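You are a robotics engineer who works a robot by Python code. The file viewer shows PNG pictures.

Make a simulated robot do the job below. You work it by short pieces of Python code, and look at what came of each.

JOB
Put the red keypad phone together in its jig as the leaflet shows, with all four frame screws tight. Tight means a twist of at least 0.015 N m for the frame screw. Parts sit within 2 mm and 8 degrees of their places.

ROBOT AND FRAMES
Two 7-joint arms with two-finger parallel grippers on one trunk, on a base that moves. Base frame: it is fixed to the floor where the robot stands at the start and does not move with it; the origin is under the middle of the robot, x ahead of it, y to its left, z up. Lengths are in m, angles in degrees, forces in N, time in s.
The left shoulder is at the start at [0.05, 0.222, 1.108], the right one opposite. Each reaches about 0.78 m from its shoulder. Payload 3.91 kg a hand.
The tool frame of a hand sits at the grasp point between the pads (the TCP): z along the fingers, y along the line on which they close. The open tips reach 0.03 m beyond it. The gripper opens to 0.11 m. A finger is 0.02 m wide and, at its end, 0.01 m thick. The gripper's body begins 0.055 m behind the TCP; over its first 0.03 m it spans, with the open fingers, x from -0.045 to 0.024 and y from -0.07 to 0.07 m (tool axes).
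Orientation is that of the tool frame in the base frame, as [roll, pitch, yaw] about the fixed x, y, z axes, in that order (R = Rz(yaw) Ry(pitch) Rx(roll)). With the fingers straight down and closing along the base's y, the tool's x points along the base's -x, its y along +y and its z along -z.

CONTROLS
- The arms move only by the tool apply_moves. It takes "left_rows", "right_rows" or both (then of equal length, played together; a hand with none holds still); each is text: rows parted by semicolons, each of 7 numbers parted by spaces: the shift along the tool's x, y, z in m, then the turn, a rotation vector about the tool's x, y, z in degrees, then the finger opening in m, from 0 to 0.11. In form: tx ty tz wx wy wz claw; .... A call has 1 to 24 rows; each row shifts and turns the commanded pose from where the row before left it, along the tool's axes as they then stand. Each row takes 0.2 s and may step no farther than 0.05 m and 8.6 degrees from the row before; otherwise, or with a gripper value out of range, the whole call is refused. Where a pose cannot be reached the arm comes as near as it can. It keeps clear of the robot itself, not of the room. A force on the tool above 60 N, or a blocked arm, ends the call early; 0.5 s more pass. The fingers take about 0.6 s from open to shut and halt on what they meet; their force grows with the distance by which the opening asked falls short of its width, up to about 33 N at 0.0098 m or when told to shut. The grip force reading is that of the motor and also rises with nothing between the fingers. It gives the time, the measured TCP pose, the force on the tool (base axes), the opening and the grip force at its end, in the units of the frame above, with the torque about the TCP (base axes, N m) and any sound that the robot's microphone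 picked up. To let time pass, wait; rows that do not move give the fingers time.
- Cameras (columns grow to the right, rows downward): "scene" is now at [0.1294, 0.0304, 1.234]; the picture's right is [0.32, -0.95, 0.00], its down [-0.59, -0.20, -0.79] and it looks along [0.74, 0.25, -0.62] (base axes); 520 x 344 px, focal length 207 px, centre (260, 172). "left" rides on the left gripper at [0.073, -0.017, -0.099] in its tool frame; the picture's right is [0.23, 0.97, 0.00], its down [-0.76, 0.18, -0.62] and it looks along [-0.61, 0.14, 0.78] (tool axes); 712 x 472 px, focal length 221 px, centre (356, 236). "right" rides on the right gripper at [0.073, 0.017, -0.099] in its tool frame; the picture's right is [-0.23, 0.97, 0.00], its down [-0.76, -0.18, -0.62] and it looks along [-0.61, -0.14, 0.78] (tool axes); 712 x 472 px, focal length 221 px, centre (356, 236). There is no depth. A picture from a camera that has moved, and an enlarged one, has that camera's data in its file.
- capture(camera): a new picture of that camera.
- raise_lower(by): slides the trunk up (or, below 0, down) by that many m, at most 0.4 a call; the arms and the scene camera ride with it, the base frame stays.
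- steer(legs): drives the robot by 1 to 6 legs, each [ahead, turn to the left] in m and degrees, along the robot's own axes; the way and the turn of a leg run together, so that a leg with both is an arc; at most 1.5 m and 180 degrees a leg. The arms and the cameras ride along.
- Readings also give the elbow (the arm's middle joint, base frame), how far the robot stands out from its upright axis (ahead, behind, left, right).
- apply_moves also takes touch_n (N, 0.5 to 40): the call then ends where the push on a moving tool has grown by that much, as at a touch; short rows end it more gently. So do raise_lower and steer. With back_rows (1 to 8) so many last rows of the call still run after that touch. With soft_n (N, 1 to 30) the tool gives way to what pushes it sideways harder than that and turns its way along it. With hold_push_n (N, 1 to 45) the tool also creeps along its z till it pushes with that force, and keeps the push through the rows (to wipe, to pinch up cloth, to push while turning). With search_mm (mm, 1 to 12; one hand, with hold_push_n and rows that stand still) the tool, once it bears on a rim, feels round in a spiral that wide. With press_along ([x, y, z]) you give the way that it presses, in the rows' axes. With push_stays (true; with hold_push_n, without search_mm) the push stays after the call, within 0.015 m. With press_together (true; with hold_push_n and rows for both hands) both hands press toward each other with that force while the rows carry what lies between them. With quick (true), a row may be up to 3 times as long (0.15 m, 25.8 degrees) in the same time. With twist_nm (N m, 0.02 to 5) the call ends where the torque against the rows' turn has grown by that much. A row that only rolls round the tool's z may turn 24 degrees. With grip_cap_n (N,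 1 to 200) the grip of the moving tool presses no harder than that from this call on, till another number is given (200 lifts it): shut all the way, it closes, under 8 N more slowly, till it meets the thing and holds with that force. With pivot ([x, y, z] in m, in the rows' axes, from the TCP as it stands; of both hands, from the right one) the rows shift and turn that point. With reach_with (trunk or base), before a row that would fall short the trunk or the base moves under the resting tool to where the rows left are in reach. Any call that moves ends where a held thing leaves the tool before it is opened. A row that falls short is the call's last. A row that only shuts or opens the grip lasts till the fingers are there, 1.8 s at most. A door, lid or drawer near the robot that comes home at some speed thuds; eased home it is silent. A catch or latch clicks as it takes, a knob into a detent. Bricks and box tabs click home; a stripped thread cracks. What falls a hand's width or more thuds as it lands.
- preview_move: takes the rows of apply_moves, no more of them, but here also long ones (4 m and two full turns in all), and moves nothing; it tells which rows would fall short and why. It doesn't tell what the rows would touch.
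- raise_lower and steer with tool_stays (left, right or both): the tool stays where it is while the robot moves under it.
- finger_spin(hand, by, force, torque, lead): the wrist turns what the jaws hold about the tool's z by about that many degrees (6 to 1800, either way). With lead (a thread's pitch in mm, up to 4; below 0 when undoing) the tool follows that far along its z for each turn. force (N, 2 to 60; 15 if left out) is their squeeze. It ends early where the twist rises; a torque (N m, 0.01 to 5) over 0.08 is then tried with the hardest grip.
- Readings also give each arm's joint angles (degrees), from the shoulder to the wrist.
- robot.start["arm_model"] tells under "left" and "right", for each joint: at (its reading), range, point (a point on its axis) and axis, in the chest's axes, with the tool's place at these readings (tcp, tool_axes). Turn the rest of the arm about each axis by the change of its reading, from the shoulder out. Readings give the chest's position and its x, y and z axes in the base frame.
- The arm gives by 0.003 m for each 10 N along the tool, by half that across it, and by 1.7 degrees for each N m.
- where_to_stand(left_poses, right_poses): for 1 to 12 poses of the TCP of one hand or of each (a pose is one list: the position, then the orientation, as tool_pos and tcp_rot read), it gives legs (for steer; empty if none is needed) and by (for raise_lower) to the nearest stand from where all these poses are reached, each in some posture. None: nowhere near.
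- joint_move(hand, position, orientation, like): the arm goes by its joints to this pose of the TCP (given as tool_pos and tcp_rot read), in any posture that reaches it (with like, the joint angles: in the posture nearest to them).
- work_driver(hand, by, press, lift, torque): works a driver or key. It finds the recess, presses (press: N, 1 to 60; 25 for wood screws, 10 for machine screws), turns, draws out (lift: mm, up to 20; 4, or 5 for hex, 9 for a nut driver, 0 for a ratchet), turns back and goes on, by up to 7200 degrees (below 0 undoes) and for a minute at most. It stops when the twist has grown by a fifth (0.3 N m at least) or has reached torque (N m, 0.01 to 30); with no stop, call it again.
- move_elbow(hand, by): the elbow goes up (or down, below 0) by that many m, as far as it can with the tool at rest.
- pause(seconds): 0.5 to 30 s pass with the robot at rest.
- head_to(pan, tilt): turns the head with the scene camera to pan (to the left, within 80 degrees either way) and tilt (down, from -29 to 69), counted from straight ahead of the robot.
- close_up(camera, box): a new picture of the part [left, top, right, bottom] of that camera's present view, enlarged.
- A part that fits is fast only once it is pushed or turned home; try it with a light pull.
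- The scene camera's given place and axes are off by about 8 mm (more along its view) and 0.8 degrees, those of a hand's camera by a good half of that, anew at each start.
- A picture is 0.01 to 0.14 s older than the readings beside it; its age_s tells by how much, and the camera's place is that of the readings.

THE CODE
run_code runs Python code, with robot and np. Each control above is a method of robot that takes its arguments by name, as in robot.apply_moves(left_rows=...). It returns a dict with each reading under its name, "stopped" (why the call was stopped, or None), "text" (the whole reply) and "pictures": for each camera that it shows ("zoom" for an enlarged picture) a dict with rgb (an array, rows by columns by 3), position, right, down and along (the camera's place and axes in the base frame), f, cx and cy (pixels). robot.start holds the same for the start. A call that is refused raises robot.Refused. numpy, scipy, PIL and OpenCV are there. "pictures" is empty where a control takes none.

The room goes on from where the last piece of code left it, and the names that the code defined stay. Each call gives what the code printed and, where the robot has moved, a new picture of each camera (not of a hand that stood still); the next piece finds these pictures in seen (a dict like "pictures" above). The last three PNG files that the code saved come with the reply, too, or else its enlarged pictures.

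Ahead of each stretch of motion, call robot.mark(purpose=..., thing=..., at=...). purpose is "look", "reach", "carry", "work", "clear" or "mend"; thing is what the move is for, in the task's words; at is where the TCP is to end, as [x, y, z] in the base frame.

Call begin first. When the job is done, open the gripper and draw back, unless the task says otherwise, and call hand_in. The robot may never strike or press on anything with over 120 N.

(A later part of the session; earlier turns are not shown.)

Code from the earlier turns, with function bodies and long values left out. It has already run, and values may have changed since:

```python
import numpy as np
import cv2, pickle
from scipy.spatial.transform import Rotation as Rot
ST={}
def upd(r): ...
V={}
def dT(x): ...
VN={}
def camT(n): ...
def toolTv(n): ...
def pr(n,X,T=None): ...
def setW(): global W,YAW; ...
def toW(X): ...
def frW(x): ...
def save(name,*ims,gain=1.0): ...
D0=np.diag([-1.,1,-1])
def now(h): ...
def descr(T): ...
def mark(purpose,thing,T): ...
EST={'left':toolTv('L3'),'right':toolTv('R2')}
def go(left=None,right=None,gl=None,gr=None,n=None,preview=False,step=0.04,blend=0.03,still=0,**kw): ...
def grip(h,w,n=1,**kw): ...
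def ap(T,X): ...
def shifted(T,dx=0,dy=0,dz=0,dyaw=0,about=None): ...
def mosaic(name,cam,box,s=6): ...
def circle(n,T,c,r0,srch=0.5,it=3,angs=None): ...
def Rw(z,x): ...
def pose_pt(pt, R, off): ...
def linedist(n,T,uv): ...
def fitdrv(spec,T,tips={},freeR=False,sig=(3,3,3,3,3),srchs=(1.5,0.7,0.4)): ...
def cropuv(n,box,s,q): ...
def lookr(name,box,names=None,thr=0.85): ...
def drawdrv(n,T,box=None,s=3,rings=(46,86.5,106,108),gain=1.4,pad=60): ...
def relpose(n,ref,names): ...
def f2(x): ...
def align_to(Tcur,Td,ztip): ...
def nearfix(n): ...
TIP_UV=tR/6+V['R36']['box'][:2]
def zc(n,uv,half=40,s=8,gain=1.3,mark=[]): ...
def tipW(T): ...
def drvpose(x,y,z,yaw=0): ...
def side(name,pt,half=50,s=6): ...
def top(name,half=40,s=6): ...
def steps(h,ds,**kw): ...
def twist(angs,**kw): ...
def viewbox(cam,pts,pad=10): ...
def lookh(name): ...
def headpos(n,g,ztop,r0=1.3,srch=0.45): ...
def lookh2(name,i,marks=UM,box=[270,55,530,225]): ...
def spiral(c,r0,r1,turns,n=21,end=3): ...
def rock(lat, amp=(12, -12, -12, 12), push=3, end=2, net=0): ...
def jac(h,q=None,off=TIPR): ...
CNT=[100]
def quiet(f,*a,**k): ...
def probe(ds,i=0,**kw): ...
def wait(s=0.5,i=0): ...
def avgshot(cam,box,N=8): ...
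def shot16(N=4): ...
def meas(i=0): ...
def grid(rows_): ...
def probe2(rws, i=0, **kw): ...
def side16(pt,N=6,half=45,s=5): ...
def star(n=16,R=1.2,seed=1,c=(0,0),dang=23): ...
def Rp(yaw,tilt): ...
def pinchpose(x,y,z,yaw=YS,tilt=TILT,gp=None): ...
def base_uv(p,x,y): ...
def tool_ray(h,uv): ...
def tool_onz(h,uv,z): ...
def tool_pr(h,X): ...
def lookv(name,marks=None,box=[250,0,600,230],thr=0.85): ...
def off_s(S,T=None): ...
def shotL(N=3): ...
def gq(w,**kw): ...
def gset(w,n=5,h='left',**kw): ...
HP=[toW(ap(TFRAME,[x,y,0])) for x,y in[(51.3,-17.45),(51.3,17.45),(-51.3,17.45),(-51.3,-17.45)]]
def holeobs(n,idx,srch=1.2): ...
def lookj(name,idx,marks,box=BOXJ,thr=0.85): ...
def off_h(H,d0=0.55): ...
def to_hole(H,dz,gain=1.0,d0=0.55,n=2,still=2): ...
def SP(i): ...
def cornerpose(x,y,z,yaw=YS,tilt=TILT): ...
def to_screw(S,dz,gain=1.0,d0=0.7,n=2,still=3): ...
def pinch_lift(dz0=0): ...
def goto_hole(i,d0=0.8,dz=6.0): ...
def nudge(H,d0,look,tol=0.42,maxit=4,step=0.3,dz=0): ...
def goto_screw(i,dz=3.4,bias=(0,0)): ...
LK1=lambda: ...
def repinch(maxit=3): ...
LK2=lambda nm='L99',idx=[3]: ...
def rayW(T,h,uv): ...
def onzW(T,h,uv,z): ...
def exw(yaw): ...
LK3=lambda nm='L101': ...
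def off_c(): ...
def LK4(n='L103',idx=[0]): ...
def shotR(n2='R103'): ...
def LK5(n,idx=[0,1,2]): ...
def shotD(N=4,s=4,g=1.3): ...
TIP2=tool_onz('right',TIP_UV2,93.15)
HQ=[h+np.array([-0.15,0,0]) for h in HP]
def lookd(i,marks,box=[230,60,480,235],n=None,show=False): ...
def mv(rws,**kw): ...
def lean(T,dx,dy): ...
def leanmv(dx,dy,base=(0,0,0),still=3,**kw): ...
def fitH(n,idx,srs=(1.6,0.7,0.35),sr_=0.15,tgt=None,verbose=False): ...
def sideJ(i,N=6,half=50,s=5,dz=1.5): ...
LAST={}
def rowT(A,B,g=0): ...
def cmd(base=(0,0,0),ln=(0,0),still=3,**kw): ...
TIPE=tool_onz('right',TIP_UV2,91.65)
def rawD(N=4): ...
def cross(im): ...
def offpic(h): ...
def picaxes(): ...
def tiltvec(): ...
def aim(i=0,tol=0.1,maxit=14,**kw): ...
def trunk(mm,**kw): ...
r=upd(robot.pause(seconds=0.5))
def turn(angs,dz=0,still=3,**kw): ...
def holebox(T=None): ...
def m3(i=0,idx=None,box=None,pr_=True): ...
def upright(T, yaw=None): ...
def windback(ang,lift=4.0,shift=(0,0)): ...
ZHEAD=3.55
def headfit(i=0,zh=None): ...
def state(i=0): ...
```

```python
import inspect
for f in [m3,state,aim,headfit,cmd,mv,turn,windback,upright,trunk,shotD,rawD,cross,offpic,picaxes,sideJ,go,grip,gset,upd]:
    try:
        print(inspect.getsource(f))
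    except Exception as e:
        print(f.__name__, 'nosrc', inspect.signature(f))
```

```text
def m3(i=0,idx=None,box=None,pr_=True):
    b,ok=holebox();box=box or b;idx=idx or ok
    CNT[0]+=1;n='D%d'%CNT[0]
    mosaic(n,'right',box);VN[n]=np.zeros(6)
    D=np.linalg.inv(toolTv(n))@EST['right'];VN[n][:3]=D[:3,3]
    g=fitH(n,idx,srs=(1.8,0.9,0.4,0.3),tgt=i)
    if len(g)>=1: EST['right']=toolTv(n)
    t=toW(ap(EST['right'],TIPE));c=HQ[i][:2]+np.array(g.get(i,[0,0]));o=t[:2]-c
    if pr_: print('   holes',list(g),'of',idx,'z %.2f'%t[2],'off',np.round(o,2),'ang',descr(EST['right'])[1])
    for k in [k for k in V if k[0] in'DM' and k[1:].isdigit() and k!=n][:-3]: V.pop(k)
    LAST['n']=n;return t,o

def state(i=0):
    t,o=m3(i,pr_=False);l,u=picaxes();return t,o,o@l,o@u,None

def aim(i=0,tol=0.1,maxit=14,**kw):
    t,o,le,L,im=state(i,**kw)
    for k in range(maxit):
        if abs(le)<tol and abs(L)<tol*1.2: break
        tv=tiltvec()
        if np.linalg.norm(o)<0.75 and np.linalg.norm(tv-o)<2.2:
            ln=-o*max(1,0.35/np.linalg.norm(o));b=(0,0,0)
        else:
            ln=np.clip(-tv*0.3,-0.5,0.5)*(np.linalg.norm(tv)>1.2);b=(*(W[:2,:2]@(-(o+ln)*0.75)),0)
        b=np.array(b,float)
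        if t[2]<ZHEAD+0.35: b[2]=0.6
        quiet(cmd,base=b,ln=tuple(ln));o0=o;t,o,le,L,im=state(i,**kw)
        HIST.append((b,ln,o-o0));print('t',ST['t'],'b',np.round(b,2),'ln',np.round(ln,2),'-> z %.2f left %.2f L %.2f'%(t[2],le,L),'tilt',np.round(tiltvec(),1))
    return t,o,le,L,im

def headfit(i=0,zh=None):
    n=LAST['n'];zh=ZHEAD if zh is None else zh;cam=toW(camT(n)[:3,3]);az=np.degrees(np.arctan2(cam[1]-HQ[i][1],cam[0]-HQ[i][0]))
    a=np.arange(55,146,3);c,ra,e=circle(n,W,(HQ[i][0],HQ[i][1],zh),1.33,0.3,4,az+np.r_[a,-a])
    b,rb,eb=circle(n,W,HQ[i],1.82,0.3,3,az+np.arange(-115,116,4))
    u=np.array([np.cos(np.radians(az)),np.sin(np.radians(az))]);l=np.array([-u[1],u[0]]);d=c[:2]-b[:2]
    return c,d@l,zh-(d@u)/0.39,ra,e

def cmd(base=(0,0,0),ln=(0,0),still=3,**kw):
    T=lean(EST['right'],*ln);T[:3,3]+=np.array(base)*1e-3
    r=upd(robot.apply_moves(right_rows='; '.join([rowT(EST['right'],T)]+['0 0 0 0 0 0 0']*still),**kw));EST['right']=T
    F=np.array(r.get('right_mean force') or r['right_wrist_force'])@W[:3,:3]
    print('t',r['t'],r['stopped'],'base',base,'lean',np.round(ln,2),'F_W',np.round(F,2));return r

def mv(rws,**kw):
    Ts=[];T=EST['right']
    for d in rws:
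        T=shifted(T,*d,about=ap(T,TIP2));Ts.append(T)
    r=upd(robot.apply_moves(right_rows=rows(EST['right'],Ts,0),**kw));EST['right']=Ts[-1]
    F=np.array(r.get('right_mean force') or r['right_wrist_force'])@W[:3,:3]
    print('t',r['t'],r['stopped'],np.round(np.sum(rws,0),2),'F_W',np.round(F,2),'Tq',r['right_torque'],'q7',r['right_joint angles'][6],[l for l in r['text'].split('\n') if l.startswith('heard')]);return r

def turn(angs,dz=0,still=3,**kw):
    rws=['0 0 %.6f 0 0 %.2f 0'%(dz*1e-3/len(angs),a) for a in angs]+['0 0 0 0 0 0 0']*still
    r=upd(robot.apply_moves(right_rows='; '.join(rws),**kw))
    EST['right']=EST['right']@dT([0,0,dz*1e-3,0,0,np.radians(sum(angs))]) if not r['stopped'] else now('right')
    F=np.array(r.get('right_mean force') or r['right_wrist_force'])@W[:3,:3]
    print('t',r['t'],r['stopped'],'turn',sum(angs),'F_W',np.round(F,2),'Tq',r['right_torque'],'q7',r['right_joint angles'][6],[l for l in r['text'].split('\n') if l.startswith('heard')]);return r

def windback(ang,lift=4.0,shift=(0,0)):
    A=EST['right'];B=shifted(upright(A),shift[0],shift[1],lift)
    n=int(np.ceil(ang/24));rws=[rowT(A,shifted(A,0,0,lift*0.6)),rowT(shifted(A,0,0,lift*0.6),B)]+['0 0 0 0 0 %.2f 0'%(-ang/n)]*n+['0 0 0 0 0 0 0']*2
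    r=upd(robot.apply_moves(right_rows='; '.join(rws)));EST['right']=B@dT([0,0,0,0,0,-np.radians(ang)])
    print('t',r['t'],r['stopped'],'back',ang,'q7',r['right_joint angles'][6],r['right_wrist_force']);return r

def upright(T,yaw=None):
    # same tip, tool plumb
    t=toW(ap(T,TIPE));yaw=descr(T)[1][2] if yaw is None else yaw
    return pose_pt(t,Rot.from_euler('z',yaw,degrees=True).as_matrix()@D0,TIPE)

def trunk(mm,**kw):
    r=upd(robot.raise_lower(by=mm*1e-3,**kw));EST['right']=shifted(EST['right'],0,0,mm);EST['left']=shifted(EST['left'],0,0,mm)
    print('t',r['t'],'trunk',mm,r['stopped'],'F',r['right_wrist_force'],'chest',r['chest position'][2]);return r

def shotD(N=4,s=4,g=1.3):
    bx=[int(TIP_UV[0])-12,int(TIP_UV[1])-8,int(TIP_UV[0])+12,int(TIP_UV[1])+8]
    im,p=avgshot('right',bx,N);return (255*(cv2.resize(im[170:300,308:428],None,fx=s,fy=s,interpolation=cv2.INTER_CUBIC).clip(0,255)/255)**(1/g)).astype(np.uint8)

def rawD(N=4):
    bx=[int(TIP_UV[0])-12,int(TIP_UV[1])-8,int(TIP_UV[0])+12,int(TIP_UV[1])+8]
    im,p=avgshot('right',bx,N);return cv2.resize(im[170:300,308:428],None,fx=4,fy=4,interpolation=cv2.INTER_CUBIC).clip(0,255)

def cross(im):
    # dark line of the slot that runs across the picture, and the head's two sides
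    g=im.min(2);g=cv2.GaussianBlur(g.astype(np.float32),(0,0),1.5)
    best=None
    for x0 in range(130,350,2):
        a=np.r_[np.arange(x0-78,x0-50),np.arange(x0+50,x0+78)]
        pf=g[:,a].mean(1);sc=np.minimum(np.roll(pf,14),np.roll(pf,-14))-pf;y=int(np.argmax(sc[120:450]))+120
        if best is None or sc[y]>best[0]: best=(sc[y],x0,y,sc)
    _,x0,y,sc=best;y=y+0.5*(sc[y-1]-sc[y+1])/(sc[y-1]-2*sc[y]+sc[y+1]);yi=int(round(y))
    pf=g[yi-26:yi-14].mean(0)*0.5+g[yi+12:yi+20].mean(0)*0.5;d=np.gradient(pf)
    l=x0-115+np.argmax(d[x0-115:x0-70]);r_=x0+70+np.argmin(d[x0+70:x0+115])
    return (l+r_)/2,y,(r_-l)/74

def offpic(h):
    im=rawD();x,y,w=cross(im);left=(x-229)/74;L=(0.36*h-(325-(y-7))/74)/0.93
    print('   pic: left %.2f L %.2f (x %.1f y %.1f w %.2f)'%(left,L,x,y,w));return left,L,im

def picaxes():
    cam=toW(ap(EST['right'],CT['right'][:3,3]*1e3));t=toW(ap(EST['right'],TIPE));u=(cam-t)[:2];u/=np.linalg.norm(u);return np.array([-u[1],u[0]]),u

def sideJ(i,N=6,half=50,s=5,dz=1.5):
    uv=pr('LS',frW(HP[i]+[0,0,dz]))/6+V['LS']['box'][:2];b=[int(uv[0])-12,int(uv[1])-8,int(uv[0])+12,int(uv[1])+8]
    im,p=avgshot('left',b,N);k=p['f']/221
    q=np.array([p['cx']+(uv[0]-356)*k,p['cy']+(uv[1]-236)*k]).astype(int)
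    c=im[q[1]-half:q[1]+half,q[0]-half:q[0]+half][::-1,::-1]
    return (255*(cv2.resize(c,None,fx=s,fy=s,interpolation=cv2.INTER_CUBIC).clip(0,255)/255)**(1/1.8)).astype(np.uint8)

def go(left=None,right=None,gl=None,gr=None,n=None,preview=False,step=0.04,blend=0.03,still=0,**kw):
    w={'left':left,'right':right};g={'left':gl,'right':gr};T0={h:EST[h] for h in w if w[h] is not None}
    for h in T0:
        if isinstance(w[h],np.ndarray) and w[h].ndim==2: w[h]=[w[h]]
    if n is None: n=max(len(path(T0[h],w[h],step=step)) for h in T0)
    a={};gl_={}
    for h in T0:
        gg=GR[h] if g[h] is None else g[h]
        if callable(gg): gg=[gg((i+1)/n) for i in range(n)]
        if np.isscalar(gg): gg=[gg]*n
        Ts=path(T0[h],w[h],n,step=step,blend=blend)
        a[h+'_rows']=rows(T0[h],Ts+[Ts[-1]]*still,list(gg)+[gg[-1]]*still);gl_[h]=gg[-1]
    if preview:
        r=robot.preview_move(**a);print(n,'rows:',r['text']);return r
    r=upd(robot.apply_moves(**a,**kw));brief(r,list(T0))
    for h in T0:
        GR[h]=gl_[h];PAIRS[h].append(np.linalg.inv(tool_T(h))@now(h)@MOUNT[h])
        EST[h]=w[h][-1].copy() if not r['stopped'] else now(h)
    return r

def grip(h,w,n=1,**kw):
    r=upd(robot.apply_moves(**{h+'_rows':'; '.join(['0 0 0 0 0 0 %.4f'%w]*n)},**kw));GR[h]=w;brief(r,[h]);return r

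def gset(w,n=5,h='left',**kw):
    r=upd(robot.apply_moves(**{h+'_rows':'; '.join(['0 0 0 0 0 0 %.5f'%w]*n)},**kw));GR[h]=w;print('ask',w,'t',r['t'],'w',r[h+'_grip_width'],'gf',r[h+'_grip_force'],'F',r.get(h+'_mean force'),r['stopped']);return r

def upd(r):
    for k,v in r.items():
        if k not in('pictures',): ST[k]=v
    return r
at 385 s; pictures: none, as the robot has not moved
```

```python
t,o,le,L,_=state(0);print(t,o,le,L)
print(headfit(0))
a=shotD(6);b=sideJ(0)
print(a.shape,b.shape)
save('x.png',np.hstack([cv2.resize(a,(480,520)),cv2.resize(b,(520,520))]))
r=robot.capture('right');save('r.png',r['pictures']['right']['rgb'])
r=robot.capture('scene');save('s.png',r['pictures']['scene']['rgb'])
print(robot.start['text'] if 'text' in robot.start else robot.start.keys())
```

```text
[ 51.2154 -17.2533   6.2646] [-0.0646  0.1718] -0.1801632353304116 -0.03499053346957557
(array([ 51.3618, -17.4585,   3.55  ]), np.float64(0.06037639003706462), np.float64(3.66863410669713), np.float64(1.2992249746533007), np.float64(0.014189851036777612))
(520, 480, 3) (500, 500, 3)
Traceback (most recent call last):
  File "code237", line 6, in <module>
    r=robot.capture('right');save('r.png',r['pictures']['right']['rgb'])
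TypeError: Robot.__getattr__.<locals>.call() takes 0 positional arguments but 1 was given
at 385 s; pictures: x.png
```

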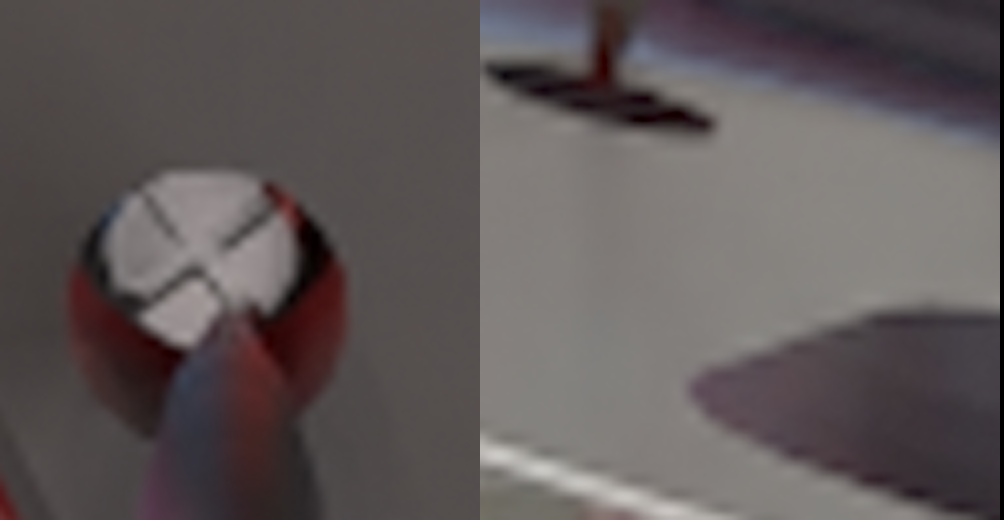

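```python
r=robot.capture(camera='right');save('r.png',r['pictures']['right']['rgb'])
r=robot.capture(camera='scene');save('s.png',cv2.resize(r['pictures']['scene']['rgb'],None,fx=2,fy=2,interpolation=cv2.INTER_CUBIC))
r=robot.capture(camera='left');save('l.png',r['pictures']['left']['rgb'])
print(r['text'])
print(robot.start.keys())
print(TIPE,TIP2,descr(EST['right']))
```

```text
taken
dict_keys(['stopped', 'text', 't', 'left_tool_pos', 'left_tcp_rot', 'left_wrist_force', 'left_torque', 'left_grip_width', 'left_grip_force', 'left_joint angles', 'left_elbow', 'right_tool_pos', 'right_tcp_rot', 'right_wrist_force', 'right_torque', 'right_grip_width', 'right_grip_force', 'right_joint angles', 'right_elbow', 'trunk travel left (down, up)', 'robot x, y, heading', 'stands out', 'chest position', 'chest axes', 'head pan, tilt', 'pictures', 'arm_model'])
[ 0.4111 -0.1189 91.65  ] [ 0.104  -0.1806 93.15  ] (array([ 50.78, -17.84,  97.91]), array([ 0.16, -0.71, 42.74]))
at 385 s; pictures: r.png, s.png, l.png
```

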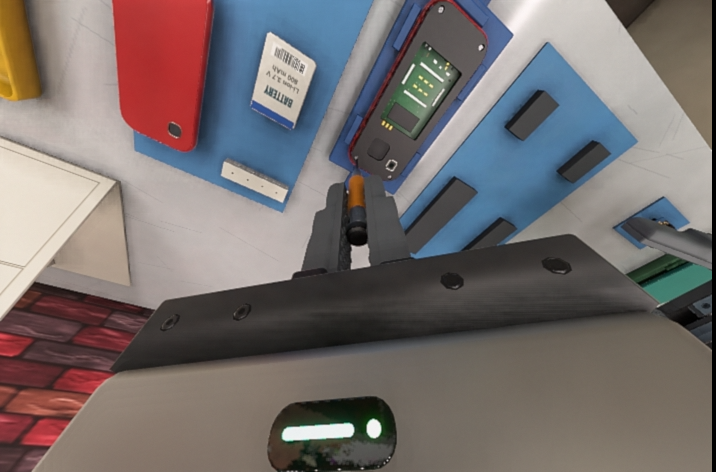

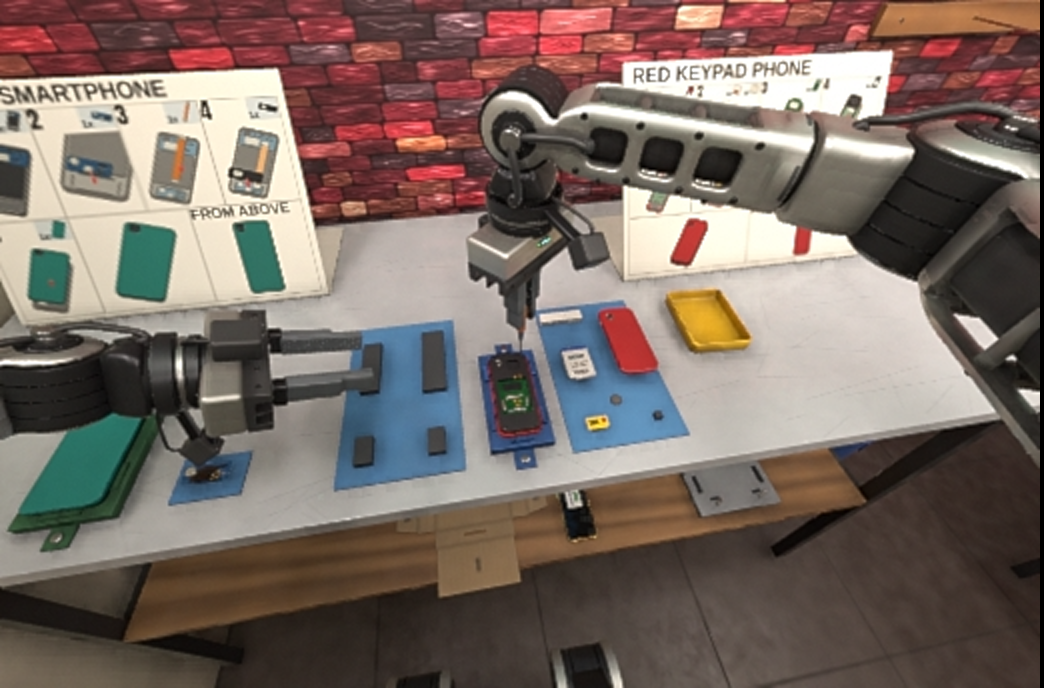

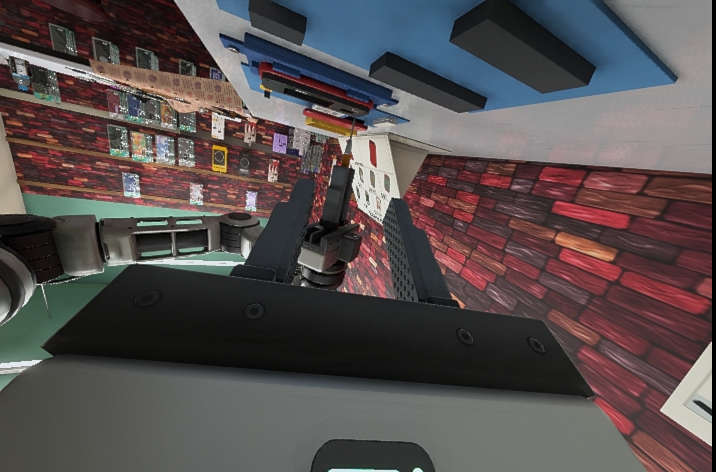

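```python
mark('work','frame screw (far right)',shifted(EST['right'],0,0,-3.8))
r=trunk(-3.8)
t,o,le,L,_=state(0);print(t,o,le,L)
print(headfit(0))
l,u=picaxes();print('l',l,'u',u,'base l',W[:2,:2]@l,'base u',W[:2,:2]@u)
a=shotD(6);save('x.png',a)
print(r['text'])
```

```text
t 385.8 trunk -3.8 None F [0.1, -0.2, 1.8] chest 1.1064
[ 51.3535 -17.297    3.6981] [0.0536 0.1281] -0.08086281731347672 -0.11294240469439523
(array([ 51.3222, -17.4754,   3.55  ]), np.float64(0.060112110096068413), np.float64(3.613881151833411), np.float64(1.2855082895908996), np.float64(0.01999272065401758))
l [ 0.5253 -0.8509] u [-0.8509 -0.5253] base l [ 0.7761 -0.6306] base u [-0.6306 -0.7761]
t: 385.8
left_tool_pos: [0.6285, 0.2894, 0.9105]
left_tcp_rot: [-179.4, 70.1, 125.0]
left_wrist_force: [-0.3, 0.2, 0.1]
left_torque: [-0.02, -0.02, 0.0]
left_grip_width: 0.0452
left_grip_force: 0.1
left_joint angles: [93.1, 66.3, -121.2, 115.6, 0.4, 21.0, 69.4]
left_elbow: [0.3022, 0.5628, 1.1003]
right_tool_pos: [0.743, 0.1226, 0.9152]
right_tcp_rot: [180.0, 0.8, -118.2]
right_wrist_force: [0.1, -0.2, 1.8]
right_torque: [-0.01, -0.02, 0.02]
right_grip_width: 0.0105
right_grip_force: 33.2
right_joint angles: [86.6, 23.7, -85.8, 89.5, -93.3, 92.2, -158.4]
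right_elbow: [0.6914, -0.1629, 1.0905]
trunk travel left (down, up): [-0.347, 0.136]
robot x, y, heading: [0.2755, 0.0435, 17.7]
stands out: [0.524, 0.293, 0.558, 0.384]
chest position: [0.2763, 0.0432, 1.1064]
chest axes: [[0.9523, 0.3051, 0.0002], [-0.3051, 0.9523, 0.0], [-0.0002, -0.0001, 1.0]]
head pan, tilt: [-8.0, 48.0]
stops so far: 1
at 386 s; pictures: scene, left, x.png
```

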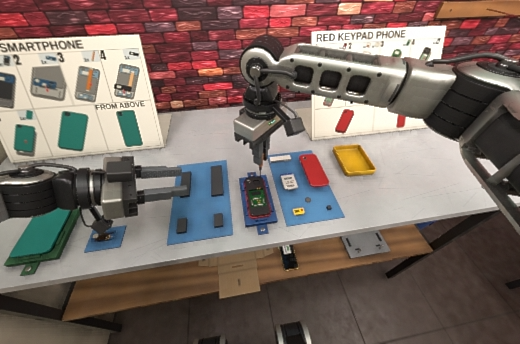

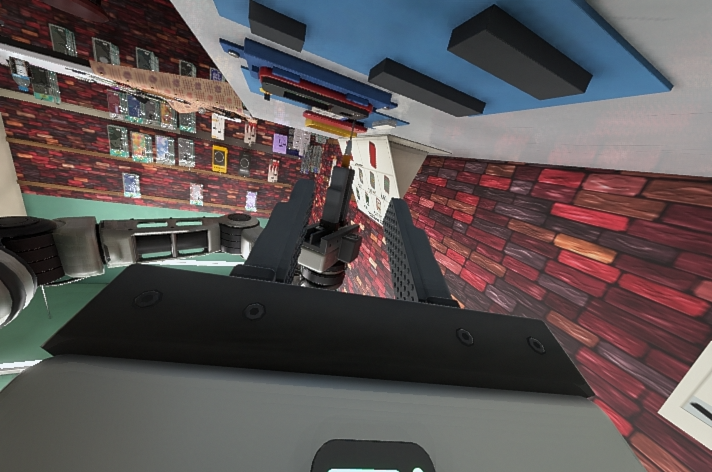

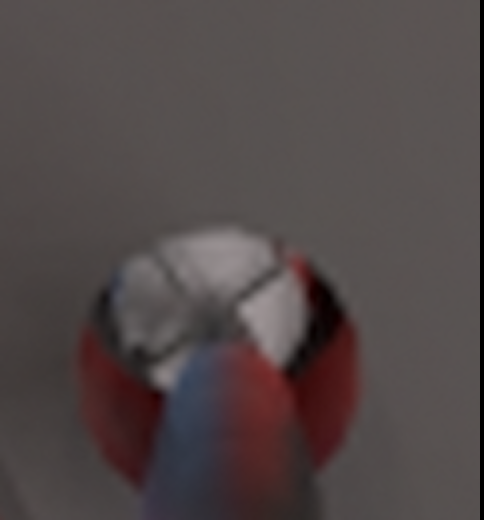

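```python
def edges(im,show=False):
    # head's left/right/top edge and the shaft's middle in the tip crop
    g=cv2.GaussianBlur(im.astype(np.float32).min(2),(0,0),2.0)
    return g
def look(i=0,extra=[]):
    t,o,le,L,_=state(i);hf=headfit(i)
    print('   tip z %.2f left %.2f L %.2f | head lat %.2f z %.2f r %.2f'%(t[2],le,L,hf[1],hf[2],hf[3]))
    a=shotD(6).copy();return a
IMS=[a]
r=cmd(base=(1.17,-0.95,-1.0),still=4)
l,u=picaxes();F=np.array(r['right_mean force'])@W[:3,:3];print('F left %.2f F u %.2f'%(F[:2]@l,F[:2]@u))
IMS.append(look());save('x.png',np.hstack(IMS[-3:]))
```

```text
t 386.9 None base (1.17, -0.95, -1.0) lean [0 0] F_W [-1.23  0.7   4.99]
F left -1.24 F u 0.67
   tip z 3.48 left -0.03 L -0.22 | head lat 0.06 z 3.68 r 1.29
at 387 s; pictures: scene, x.png
```

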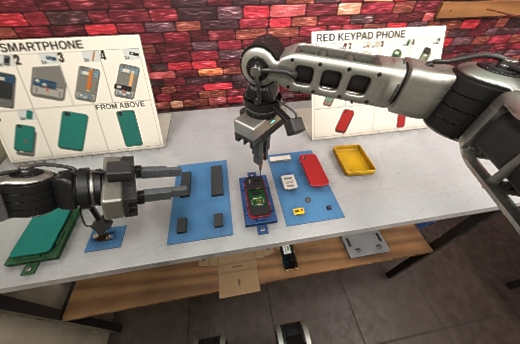

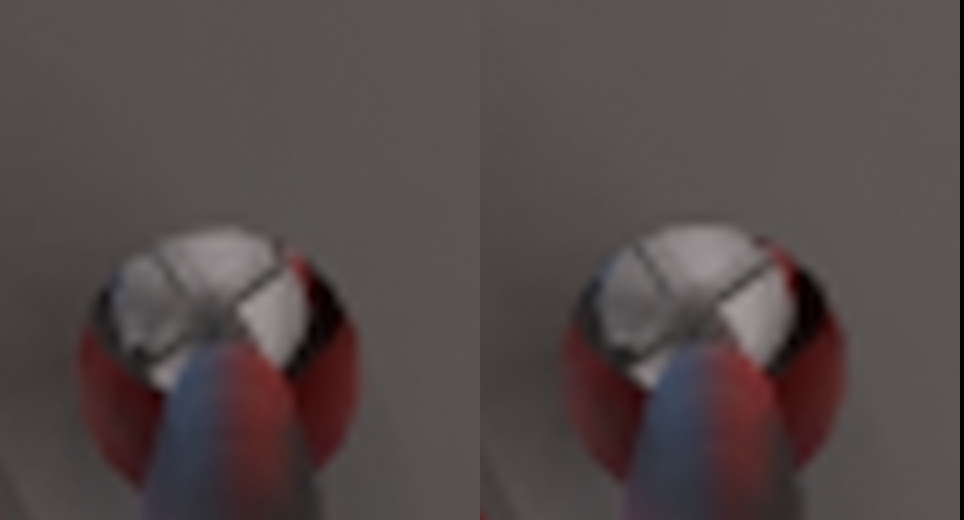

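```python
def Fpic(r):
    l,u=picaxes();F=np.array(r.get('right_mean force') or r['right_wrist_force'])@W[:3,:3];print('   pull left %.2f toward-cam %.2f press %.2f'%(-F[:2]@l,-F[:2]@u,F[2]))
r=cmd(base=(0.3,-1.4,0),still=4);Fpic(r)
IMS.append(look());save('x.png',np.hstack(IMS[-3:]))
```

```text
t 388.0 None base (0.3, -1.4, 0) lean [0 0] F_W [-0.74  1.05  4.27]
   pull left 1.28 toward-cam -0.06 press 4.27
   tip z 3.62 left 1.08 L -0.06 | head lat 0.06 z 3.44 r 1.29
at 388 s; pictures: scene, x.png
```

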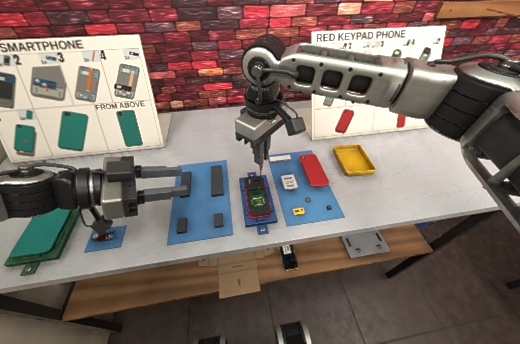

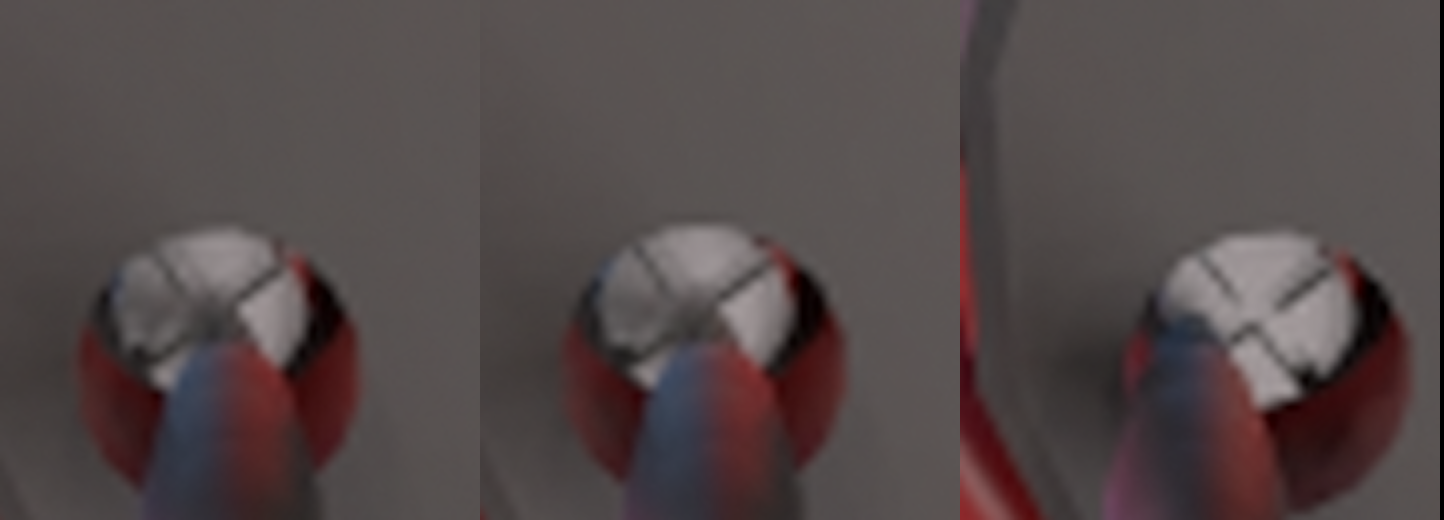

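```python
BX=[int(TIP_UV[0])-12,int(TIP_UV[1])-8,int(TIP_UV[0])+12,int(TIP_UV[1])+8]
im,pD=avgshot('right',BX,1);print(pD['f'],pD['cx'],pD['cy'],im.shape)
def crop_uv(n,pW):
    uv=pr(n,frW(pW))/6+V[n]['box'][:2];k=pD['f']/221
    q=np.array([pD['cx']+(uv[0]-356)*k,pD['cy']+(uv[1]-236)*k]);return (q-[308,170]+0.5)*4-0.5
print('head',crop_uv(LAST['n'],headfit(0)[0]),'tip',crop_uv(LAST['n'],toW(ap(EST['right'],TIPE))))
r=cmd(base=(-3.08,1.92,-1.1),still=4);Fpic(r)
IMS.append(look());print('head',crop_uv(LAST['n'],headfit(0)[0]));save('x.png',np.hstack(IMS[-3:]))
```

```text
3542.6 356.0 1484.0 (472, 712, 3)
head [302.3201 298.6424] tip [225.6178 313.2928]
t 389.1 None base (-3.08, 1.92, -1.1) lean [0 0] F_W [ 1.42 -1.06  6.46]
   pull left -1.65 toward-cam 0.63 press 6.46
   tip z 2.52 left -2.50 L 0.33 | head lat 0.03 z 3.02 r 1.43
head [141.4868 357.2565]
at 389 s; pictures: scene, x.png
```

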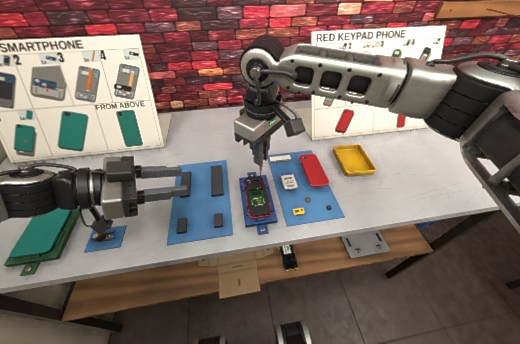

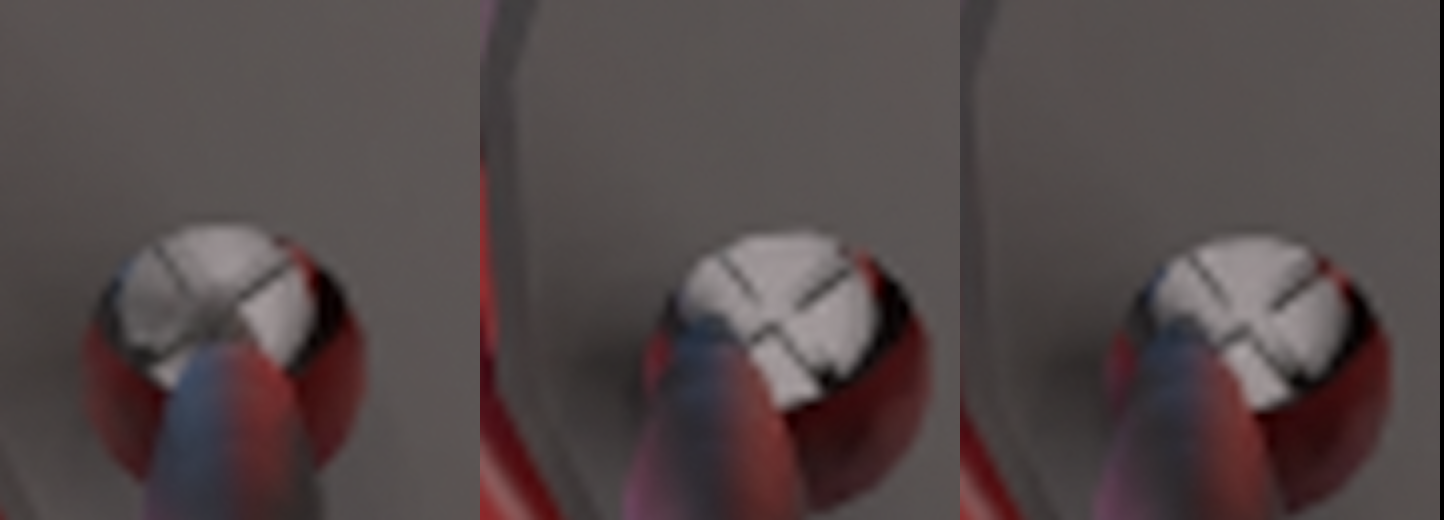

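```python
def puttip(p):
    T=now('right');t=toW(ap(T,TIPE));EST['right']=shifted(T,*(np.array(p)-t))
l,u=picaxes()
puttip([*(HQ[0][:2]+0.9*l),3.6])
a=look();print('head',crop_uv(LAST['n'],headfit(0)[0]))
im,p=avgshot('right',BX,16)
c=im[215:285,335:415];c=cv2.resize(c,None,fx=12,fy=12,interpolation=cv2.INTER_CUBIC).clip(0,255)
save('x.png',(255*((c-25).clip(0,170)/170)**(1/1.3)).astype(np.uint8))
```

```text
tip z 3.57 left 0.85 L -0.02 | head lat -0.02 z 3.51 r 1.29
head [290.0118 309.0731]
at 389 s; pictures: x.png
```

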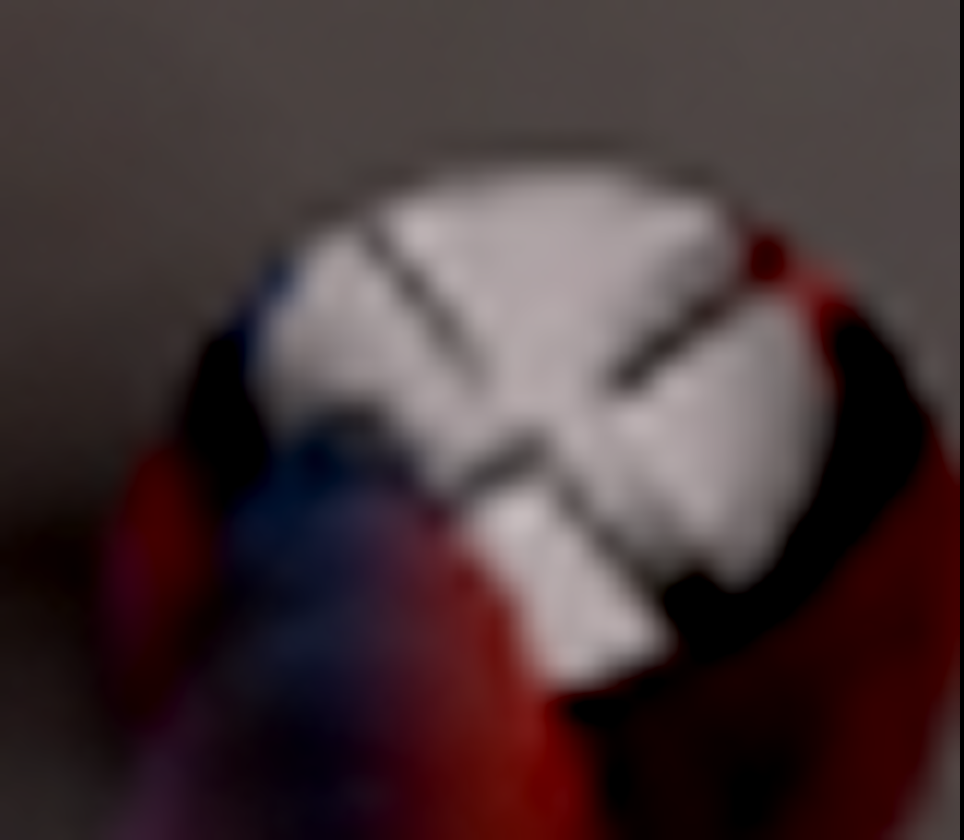

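```python
def look(i=0,guess=None):
    if guess is not None: puttip(guess)
    t,o,le,L,_=state(i);hf=headfit(i);q=crop_uv(LAST['n'],hf[0])
    print('   tip z %.2f left %.2f L %.2f | head lat %.2f z %.2f r %.2f | head px %s -> left %.2f L %.2f'%(t[2],le,L,hf[1],hf[2],hf[3],np.round(q,1),(q[0]-225)/72,(q[1]+3-331)/67))
    LAST['t']=t;return shotD(6).copy()
LAST['t']=toW(ap(EST['right'],TIPE))
r=trunk(0.75);Fpic(r)
IMS.append(look(0,LAST['t']));save('x.png',np.hstack(IMS[-3:]))
```

```text
t 389.7 trunk 0.75 None F [2.8, -0.7, 5.3] chest 1.1064
   pull left -2.59 toward-cam 1.28 press 5.30
   tip z 3.61 left 0.82 L -0.02 | head lat -0.00 z 3.60 r 1.28 | head px [287.8 310.9] -> left 0.87 L -0.26
at 390 s; pictures: scene, x.png
```

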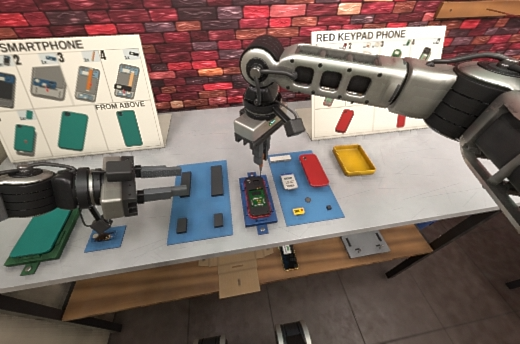

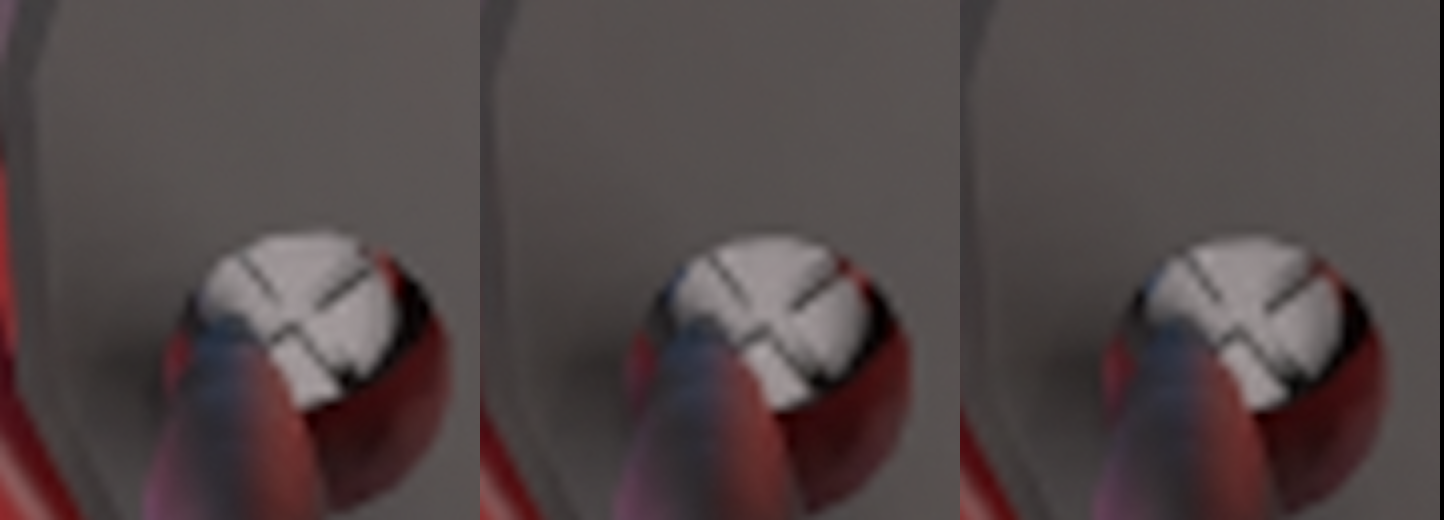

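```python
r=upd(robot.pause(seconds=0.5));Fpic(r);print(r['right_torque'],r['right_tool_pos'],r['right_tcp_rot'])
r=trunk(0.5);Fpic(r);print(r['right_torque'],r['right_tool_pos'],r['right_tcp_rot'])
IMS.append(look(0,LAST['t']));save('x.png',np.hstack(IMS[-3:]))
```

```text
pull left -1.86 toward-cam -0.03 press 5.87
[-0.06, -0.17, -0.01] [0.7428, 0.1215, 0.9134] [-179.6, 0.9, -118.3]
t 390.7 trunk 0.5 None F [1.3, 0.6, 2.5] chest 1.1063
   pull left -0.60 toward-cam 1.30 press 2.50
[0.01, -0.15, -0.01] [0.7417, 0.121, 0.914] [-179.7, 0.9, -118.3]
   tip z 3.61 left 0.68 L 0.08 | head lat -0.01 z 3.47 r 1.28 | head px [276.9 314.3] -> left 0.72 L -0.20
at 391 s; pictures: scene, x.png
```

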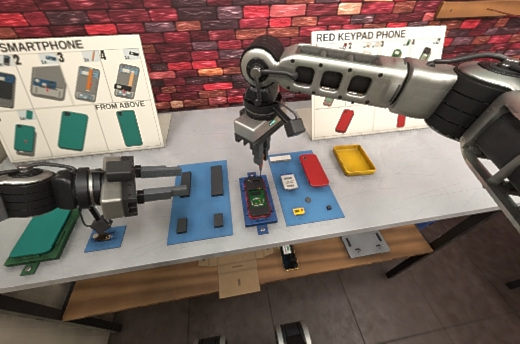

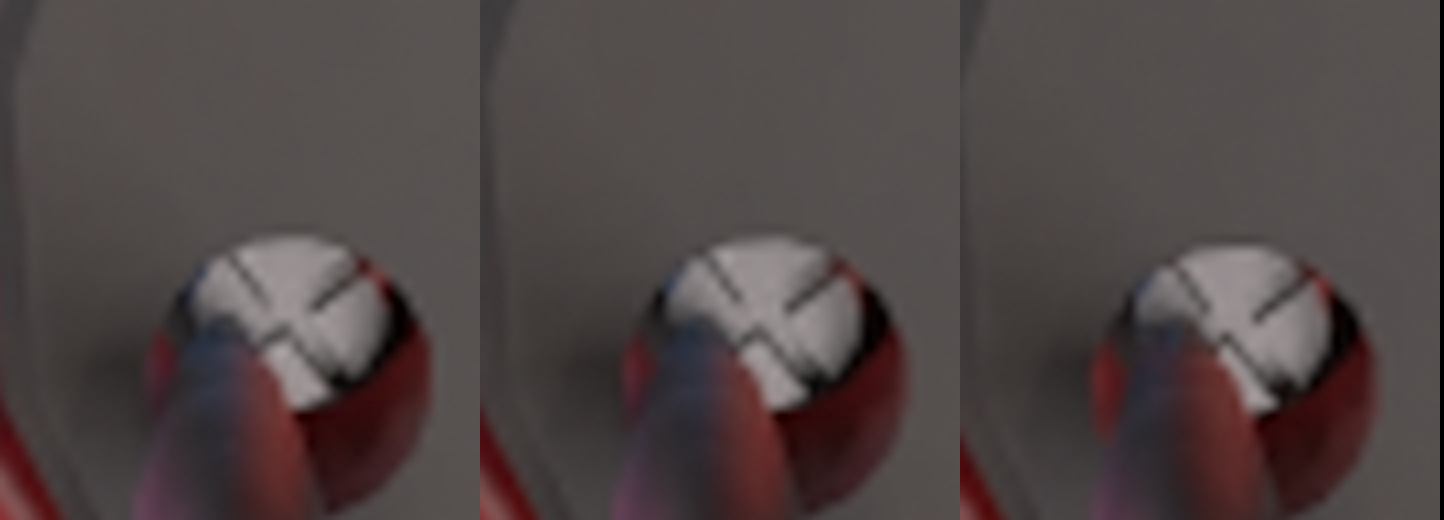

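```python
r=trunk(0.4);r=upd(robot.pause(seconds=0.5));Fpic(r);print(r['right_torque'],r['right_tool_pos'],r['right_tcp_rot'])
IMS.append(look(0,LAST['t']));save('x.png',np.hstack(IMS[-3:]))
```

```text
t 391.2 trunk 0.4 None F [0.1, -0.5, 3.3] chest 1.1064
   pull left -1.20 toward-cam 1.27 press 4.65
[0.02, -0.16, 0.02] [0.7416, 0.121, 0.914] [-179.7, 0.9, -118.3]
   tip z 3.65 left 0.63 L 0.12 | head lat 0.01 z 3.62 r 1.27 | head px [273.1 319.5] -> left 0.67 L -0.13
at 392 s; pictures: scene, x.png
```

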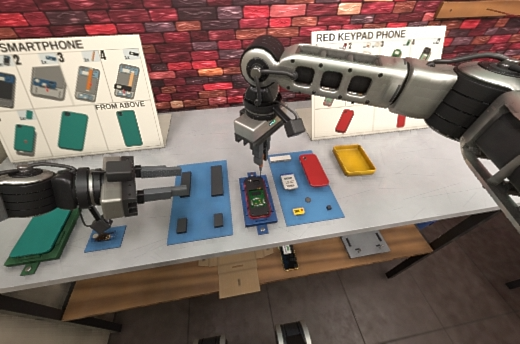

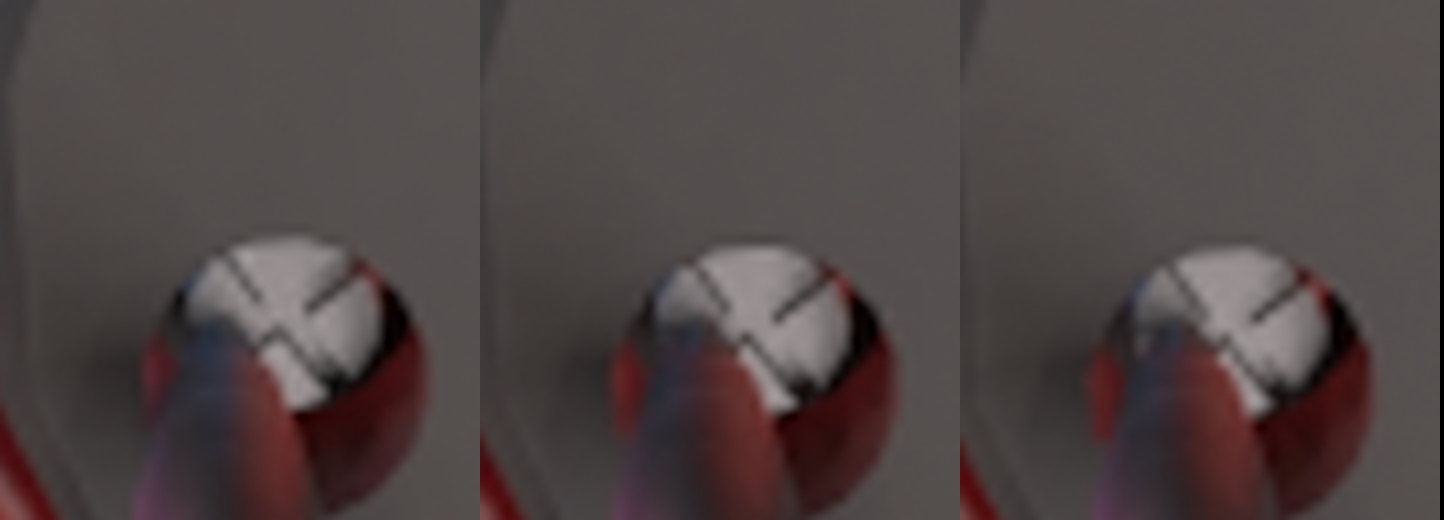

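```python
r=cmd(base=(-0.1,1.25,0),still=4);Fpic(r);print(r['right_torque'],r['right_tool_pos'],r['right_tcp_rot'])
IMS.append(look(0,LAST['t']));save('x.png',np.hstack(IMS[-3:]))
```

```text
t 392.8 None base (-0.1, 1.25, 0) lean [0 0] F_W [ 0.42 -0.92  2.81]
   pull left -1.01 toward-cam -0.11 press 2.81
[-0.07, -0.02, -0.01] [0.7411, 0.1215, 0.9149] [-179.8, 0.6, -118.4]
   tip z 3.79 left -0.88 L -0.10 | head lat 0.00 z 3.82 r 1.31 | head px [158.5 308.1] -> left -0.92 L -0.30
at 393 s; pictures: scene, x.png
```

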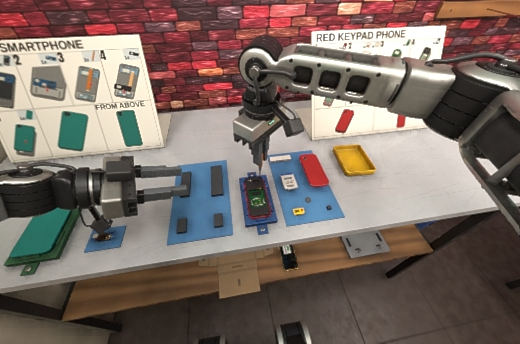

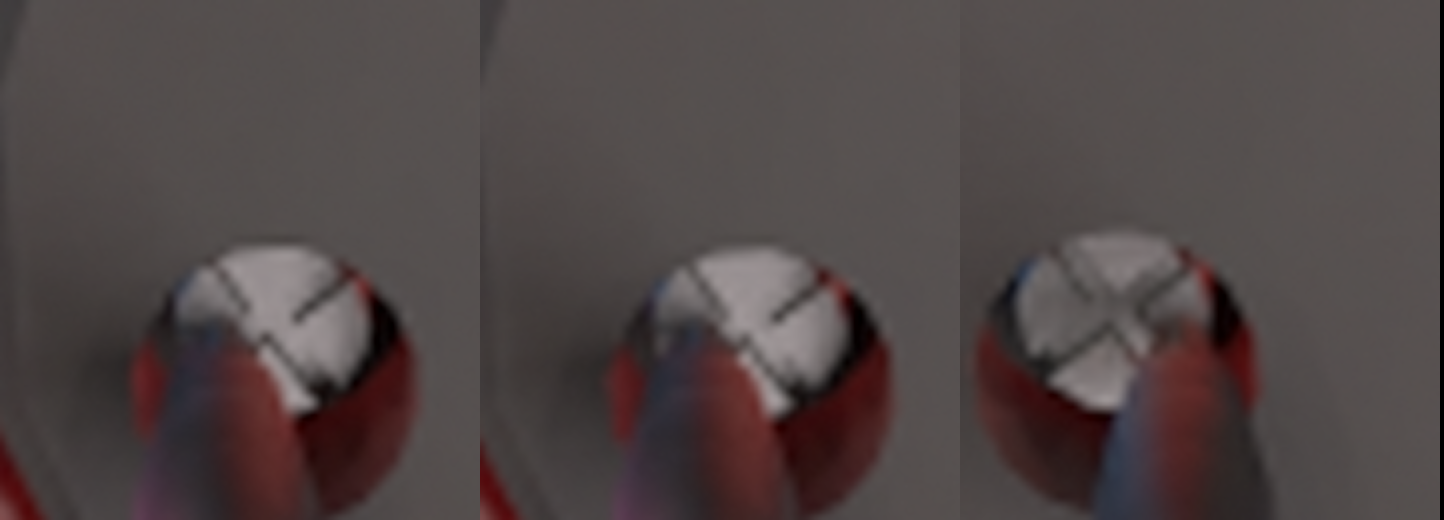

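```python
JP=np.array(ST['right_tool_pos'],float);JR=list(ST['right_tcp_rot'])
def jfine(left=0,cam=0,up=0):
    global JP
    l,u=picaxes();JP=JP+np.r_[W[:2,:2]@(left*l+cam*u),up]*1e-3
    r=upd(robot.joint_move(hand='right',position=[float(x) for x in JP],orientation=JR,like=list(ST['right_joint angles'])))
    print('t',r['t'],r['stopped'],'ask',np.round(JP*1e3,2),'got',r['right_tool_pos'],r['right_tcp_rot'],r['right_wrist_force'],r['right_joint angles'],r['chest position'][2]);return r
def look(i=0,guess=None,zh=3.62):
    if guess is not None: puttip(guess)
    t,o,le,L,_=state(i);hf=headfit(i);q=crop_uv(LAST['n'],hf[0]);h=max(0,t[2]-zh)
    print('   tip z %.2f left %.2f L %.2f | head lat %.2f z %.2f r %.2f | head px %s -> left %.2f L %.2f'%(t[2],le,L,hf[1],hf[2],hf[3],np.round(q,1),(q[0]-225)/72,(q[1]+3-331+26*h)/67))
    LAST['t']=t;return shotD(6).copy()
r=jfine(0.92,0.3,0.9)
IMS.append(look(0,[*HQ[0][:2],4.5]));save('x.png',np.hstack(IMS[-3:]))
```

```text
t 393.5 None ask [741.61 120.68 915.8 ] got [0.7407, 0.121, 0.9153] [-179.8, 0.6, -118.4] [0.4, 0.8, 0.1] [86.8, 23.8, -85.8, 90.0, -93.3, 92.4, -157.9] 1.1063
   tip z 4.38 left 0.13 L 0.94 | head lat 0.04 z 3.62 r 1.30 | head px [233.4 362.7] -> left 0.12 L 0.81
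at 393 s; pictures: scene, x.png
```

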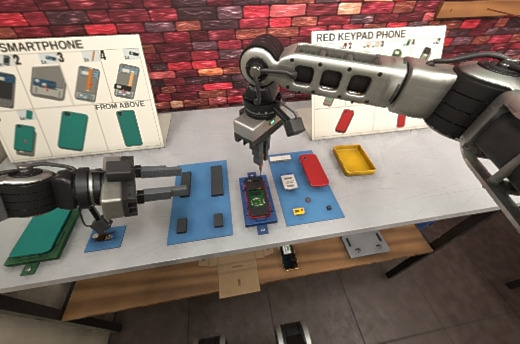

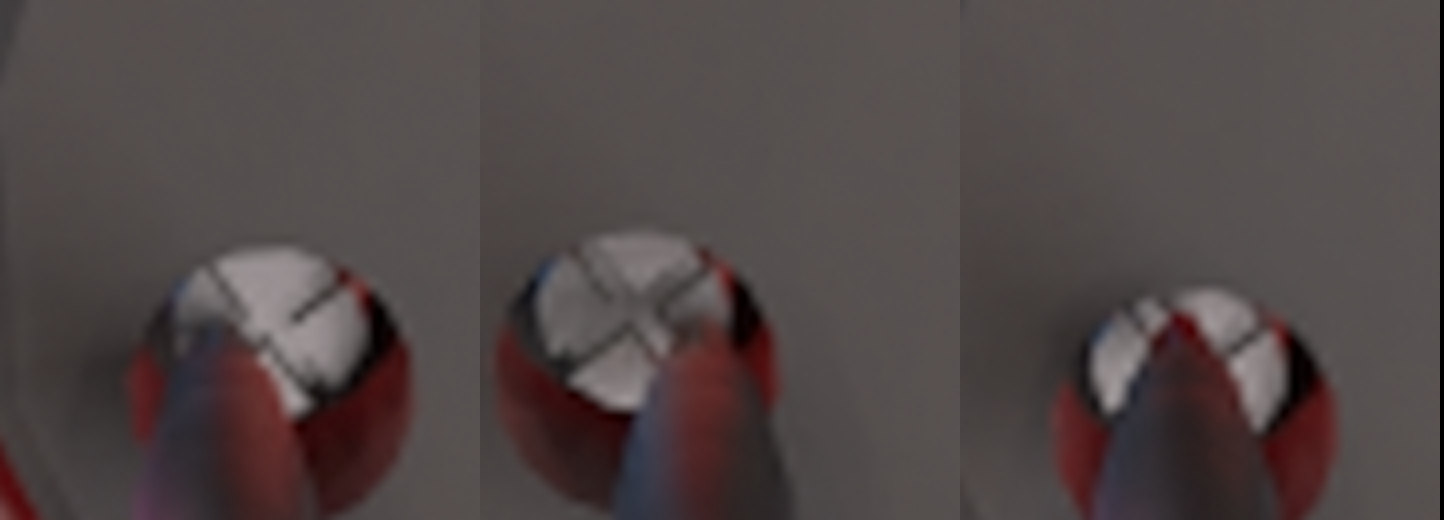

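```python
r=jfine(-0.15,-0.87,0)
IMS.append(look(0,[*HQ[0][:2],4.4]));save('x.png',np.hstack(IMS[-3:]))
```

```text
t 394.0 None ask [742.06 121.44 915.8 ] got [0.7423, 0.1209, 0.9158] [-179.8, 0.6, -118.4] [-0.2, -0.1, -0.6] [86.8, 23.5, -85.8, 89.6, -93.3, 92.4, -158.1] 1.1063
   tip z 4.62 left 0.11 L -0.48 | head lat 0.05 z 3.60 r 1.30 | head px [228.6 248.9] -> left 0.05 L -0.79
at 394 s; pictures: scene, x.png
```

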